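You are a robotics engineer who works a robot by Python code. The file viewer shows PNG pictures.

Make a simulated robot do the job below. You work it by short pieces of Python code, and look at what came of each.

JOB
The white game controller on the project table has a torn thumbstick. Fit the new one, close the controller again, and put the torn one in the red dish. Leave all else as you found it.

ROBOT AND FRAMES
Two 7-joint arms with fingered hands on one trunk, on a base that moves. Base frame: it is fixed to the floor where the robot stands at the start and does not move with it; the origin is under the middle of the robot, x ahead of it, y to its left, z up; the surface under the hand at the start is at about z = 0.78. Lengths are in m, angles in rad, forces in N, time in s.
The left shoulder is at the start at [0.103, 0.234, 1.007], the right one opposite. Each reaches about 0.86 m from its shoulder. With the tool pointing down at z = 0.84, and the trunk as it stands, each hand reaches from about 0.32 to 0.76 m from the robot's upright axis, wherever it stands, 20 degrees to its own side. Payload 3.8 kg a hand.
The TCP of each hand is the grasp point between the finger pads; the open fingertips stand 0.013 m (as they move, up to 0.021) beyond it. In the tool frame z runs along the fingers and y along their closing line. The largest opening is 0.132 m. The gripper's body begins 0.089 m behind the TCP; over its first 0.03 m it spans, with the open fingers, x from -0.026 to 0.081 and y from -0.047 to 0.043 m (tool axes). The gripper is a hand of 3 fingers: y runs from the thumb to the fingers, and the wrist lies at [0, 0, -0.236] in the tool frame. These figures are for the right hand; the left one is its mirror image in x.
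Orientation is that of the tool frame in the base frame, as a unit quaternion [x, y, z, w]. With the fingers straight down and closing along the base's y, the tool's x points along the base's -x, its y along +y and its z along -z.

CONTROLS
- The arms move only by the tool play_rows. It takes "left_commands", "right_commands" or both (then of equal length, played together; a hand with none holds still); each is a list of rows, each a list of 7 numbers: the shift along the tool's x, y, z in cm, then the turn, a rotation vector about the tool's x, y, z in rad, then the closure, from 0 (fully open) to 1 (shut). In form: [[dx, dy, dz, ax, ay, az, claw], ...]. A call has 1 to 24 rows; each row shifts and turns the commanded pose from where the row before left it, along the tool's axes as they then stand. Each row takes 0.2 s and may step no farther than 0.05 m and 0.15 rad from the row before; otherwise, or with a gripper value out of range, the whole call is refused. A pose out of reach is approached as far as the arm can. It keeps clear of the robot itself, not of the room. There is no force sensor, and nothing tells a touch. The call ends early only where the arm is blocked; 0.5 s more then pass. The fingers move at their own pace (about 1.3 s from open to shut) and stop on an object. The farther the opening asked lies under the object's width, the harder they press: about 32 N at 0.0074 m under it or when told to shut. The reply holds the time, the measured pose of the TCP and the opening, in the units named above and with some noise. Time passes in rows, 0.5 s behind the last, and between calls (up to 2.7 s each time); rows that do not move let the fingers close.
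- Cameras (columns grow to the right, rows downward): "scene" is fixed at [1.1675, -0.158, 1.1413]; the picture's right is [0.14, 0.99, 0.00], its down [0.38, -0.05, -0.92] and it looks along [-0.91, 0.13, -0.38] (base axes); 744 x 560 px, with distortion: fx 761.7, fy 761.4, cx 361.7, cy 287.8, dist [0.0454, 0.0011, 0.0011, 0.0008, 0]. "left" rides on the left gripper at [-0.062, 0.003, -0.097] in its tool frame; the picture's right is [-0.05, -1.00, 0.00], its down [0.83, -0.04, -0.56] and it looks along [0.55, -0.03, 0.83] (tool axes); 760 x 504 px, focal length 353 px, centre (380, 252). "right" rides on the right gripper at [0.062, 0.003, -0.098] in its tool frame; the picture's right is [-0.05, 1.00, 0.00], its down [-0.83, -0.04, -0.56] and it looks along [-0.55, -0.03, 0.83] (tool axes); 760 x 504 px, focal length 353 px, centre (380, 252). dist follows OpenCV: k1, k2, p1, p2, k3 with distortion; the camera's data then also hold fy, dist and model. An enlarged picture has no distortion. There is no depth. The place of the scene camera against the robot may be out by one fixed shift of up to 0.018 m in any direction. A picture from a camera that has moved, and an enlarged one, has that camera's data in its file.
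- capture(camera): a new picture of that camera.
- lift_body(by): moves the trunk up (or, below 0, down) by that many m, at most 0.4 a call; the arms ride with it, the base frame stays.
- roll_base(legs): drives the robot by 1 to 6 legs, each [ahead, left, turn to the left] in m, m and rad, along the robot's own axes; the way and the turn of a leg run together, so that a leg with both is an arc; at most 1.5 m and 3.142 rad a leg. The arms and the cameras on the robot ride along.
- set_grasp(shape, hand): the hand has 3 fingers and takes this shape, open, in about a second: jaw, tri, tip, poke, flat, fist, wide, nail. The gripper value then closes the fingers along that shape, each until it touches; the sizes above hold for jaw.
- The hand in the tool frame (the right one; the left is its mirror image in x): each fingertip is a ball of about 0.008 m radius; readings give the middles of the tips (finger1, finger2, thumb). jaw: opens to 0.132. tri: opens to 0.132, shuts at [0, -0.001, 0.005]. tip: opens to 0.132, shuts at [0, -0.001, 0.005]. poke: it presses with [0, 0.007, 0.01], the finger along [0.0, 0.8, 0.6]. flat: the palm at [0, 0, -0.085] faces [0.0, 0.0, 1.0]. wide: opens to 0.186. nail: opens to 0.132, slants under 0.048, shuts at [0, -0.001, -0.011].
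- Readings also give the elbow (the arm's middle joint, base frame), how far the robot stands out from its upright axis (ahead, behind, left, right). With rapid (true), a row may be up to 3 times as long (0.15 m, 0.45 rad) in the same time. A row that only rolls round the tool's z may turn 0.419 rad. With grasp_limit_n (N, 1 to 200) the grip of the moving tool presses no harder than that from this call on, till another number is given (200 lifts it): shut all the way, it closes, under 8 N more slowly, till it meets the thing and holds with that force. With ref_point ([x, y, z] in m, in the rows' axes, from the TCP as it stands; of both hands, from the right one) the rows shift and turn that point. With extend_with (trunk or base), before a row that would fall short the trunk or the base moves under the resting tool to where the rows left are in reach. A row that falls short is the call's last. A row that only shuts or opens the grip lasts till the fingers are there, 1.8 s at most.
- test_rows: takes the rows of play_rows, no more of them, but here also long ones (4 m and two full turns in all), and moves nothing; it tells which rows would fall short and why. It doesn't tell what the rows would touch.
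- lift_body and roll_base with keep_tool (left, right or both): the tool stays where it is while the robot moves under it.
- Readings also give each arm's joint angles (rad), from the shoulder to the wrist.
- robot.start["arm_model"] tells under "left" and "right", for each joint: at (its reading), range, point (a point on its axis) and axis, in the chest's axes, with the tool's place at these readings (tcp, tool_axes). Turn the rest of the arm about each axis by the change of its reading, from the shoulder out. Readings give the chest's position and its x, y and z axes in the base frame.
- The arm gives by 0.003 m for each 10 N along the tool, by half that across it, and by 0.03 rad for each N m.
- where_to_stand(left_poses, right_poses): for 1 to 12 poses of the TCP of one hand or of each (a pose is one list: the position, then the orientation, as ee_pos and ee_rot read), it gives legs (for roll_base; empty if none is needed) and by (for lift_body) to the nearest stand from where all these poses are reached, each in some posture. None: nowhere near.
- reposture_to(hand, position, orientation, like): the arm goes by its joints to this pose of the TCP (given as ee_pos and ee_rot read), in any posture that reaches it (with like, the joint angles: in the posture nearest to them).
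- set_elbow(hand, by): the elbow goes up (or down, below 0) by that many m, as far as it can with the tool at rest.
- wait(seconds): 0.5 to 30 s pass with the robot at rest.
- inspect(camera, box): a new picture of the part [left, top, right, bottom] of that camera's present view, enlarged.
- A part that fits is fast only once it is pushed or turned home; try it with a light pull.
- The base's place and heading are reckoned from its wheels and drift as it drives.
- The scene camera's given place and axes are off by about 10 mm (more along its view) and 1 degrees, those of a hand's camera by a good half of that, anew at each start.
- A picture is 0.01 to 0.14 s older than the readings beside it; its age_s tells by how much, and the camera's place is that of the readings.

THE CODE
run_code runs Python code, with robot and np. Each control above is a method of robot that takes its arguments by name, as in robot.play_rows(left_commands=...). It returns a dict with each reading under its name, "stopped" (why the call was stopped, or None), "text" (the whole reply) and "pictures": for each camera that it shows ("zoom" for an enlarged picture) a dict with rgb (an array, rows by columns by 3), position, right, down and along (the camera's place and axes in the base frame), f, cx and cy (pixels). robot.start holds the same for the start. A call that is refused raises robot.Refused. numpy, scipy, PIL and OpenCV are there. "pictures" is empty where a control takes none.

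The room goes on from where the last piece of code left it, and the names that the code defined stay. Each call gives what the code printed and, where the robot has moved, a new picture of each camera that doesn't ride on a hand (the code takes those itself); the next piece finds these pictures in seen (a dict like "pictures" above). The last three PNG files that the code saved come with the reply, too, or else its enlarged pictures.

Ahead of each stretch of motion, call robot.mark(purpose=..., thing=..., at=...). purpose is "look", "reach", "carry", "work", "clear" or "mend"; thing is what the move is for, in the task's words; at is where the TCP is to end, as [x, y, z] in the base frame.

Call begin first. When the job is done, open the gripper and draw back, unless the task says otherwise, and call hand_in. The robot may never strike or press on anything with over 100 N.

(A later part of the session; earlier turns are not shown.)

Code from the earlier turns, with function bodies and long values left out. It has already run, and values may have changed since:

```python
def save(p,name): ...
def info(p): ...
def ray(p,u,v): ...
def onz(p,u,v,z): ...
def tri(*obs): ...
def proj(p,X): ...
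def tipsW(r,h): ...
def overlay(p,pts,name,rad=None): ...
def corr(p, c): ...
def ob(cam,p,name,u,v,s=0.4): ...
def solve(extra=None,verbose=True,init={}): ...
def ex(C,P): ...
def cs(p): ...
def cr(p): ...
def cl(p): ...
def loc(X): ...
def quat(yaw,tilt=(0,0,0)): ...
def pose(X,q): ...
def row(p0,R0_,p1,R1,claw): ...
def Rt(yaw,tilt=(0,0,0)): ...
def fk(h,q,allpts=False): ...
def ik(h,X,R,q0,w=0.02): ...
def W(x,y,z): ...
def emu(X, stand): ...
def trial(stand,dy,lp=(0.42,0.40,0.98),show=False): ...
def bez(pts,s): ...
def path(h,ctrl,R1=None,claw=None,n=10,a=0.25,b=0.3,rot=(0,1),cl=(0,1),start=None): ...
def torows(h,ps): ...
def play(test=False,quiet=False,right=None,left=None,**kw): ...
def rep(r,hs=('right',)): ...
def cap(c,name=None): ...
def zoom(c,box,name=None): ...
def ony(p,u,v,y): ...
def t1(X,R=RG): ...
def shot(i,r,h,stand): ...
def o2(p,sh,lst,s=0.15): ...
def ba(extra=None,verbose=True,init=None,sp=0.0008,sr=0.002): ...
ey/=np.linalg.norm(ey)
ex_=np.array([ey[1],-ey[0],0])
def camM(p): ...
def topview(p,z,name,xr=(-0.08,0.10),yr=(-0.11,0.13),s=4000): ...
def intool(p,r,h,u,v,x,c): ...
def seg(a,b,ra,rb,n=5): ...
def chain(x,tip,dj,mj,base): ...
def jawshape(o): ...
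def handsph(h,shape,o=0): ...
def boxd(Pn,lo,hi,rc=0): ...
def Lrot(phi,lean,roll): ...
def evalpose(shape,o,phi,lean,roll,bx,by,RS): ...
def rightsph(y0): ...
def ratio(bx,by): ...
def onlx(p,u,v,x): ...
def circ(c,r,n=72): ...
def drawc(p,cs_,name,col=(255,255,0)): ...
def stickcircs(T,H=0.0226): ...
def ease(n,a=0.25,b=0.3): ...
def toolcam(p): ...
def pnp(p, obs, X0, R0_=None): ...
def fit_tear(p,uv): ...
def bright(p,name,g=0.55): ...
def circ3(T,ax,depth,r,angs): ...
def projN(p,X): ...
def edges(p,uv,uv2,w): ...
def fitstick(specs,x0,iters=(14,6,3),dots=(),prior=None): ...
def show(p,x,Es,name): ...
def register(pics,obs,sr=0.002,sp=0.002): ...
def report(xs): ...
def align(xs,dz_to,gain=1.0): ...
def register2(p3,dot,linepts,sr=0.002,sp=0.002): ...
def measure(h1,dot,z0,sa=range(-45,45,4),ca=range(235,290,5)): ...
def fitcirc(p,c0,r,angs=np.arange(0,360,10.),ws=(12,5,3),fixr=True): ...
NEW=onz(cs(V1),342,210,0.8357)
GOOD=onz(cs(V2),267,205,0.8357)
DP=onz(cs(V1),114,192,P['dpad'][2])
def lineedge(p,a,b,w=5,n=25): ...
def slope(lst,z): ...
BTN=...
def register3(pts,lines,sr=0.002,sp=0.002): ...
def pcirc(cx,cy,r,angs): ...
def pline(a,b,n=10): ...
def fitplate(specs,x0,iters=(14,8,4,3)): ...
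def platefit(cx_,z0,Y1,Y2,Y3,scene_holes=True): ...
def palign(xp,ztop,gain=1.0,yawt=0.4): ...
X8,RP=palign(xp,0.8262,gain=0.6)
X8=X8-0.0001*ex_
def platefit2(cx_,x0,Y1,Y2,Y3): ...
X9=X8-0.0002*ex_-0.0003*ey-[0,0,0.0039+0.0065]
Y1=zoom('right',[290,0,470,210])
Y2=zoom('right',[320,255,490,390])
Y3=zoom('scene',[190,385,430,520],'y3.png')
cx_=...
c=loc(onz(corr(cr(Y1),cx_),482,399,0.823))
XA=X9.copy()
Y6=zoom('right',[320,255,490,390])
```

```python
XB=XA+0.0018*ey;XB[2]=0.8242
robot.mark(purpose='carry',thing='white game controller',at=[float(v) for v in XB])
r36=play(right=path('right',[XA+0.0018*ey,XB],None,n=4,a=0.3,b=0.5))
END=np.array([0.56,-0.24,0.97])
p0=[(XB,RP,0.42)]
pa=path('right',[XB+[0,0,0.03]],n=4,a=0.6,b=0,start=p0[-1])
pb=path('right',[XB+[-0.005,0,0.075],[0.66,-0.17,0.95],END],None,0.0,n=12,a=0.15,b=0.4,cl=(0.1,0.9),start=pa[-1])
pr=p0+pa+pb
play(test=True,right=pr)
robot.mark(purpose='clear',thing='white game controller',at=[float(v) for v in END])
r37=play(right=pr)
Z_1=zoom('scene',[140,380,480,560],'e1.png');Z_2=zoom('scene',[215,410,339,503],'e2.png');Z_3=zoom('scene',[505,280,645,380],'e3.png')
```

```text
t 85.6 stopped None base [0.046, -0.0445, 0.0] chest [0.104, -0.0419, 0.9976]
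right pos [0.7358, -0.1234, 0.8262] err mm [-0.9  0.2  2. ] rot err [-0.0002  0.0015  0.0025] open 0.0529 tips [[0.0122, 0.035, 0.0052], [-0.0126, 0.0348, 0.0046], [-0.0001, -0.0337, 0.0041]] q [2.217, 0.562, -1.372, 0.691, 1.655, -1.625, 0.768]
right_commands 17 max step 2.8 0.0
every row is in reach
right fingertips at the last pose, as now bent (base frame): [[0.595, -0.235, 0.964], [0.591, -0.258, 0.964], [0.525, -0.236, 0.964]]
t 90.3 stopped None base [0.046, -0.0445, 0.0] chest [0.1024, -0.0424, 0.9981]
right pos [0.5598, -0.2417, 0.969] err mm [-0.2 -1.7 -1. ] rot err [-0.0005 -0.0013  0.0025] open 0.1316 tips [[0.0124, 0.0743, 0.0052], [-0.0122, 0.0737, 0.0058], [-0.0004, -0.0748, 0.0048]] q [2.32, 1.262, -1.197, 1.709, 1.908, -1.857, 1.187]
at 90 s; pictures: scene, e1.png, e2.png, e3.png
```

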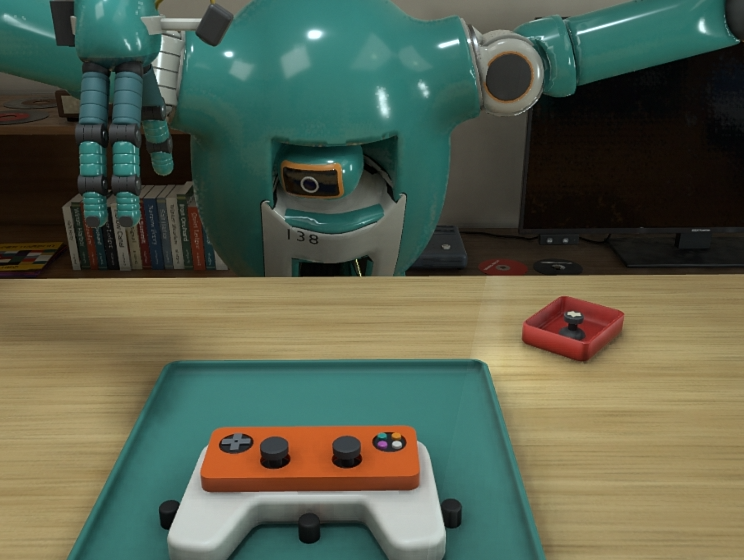

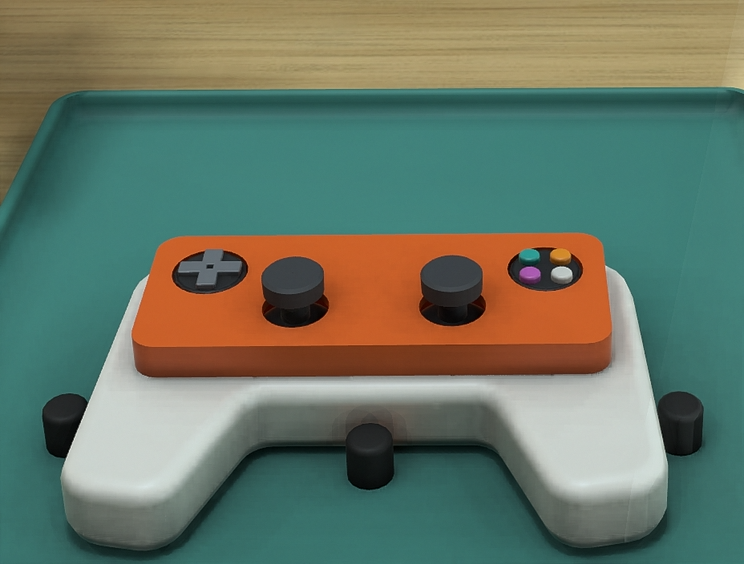

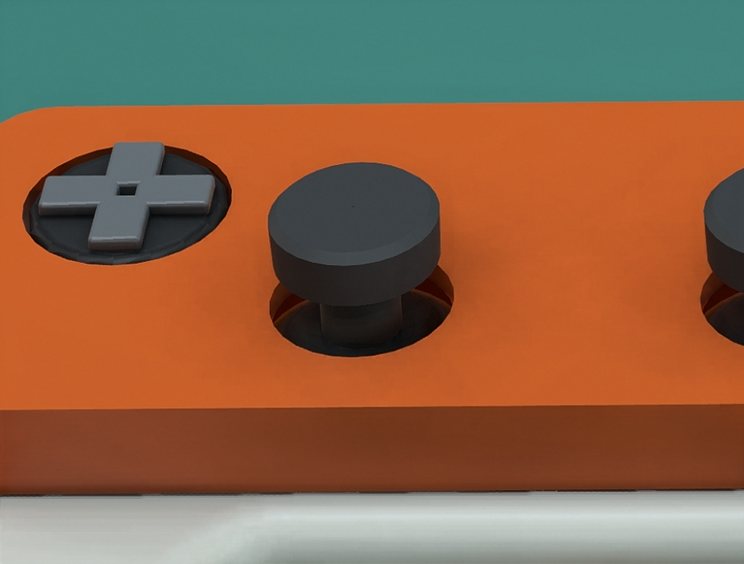

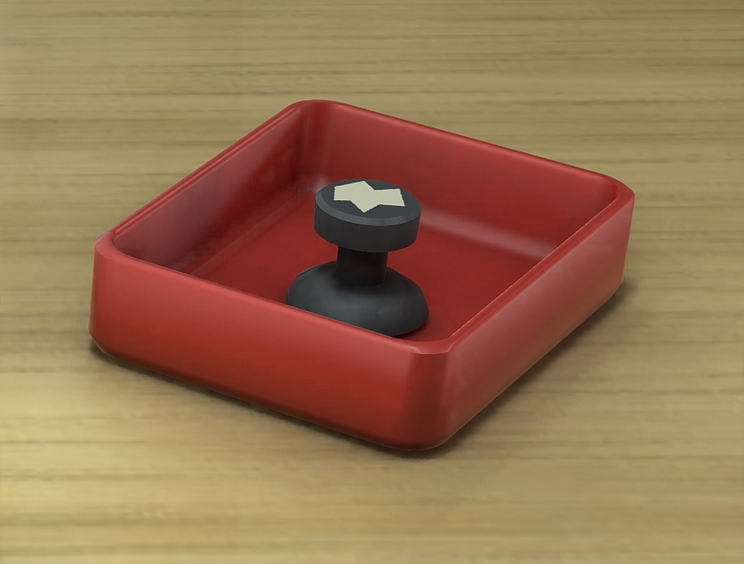

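Request:
hand_in()

```text
Handed in.
```

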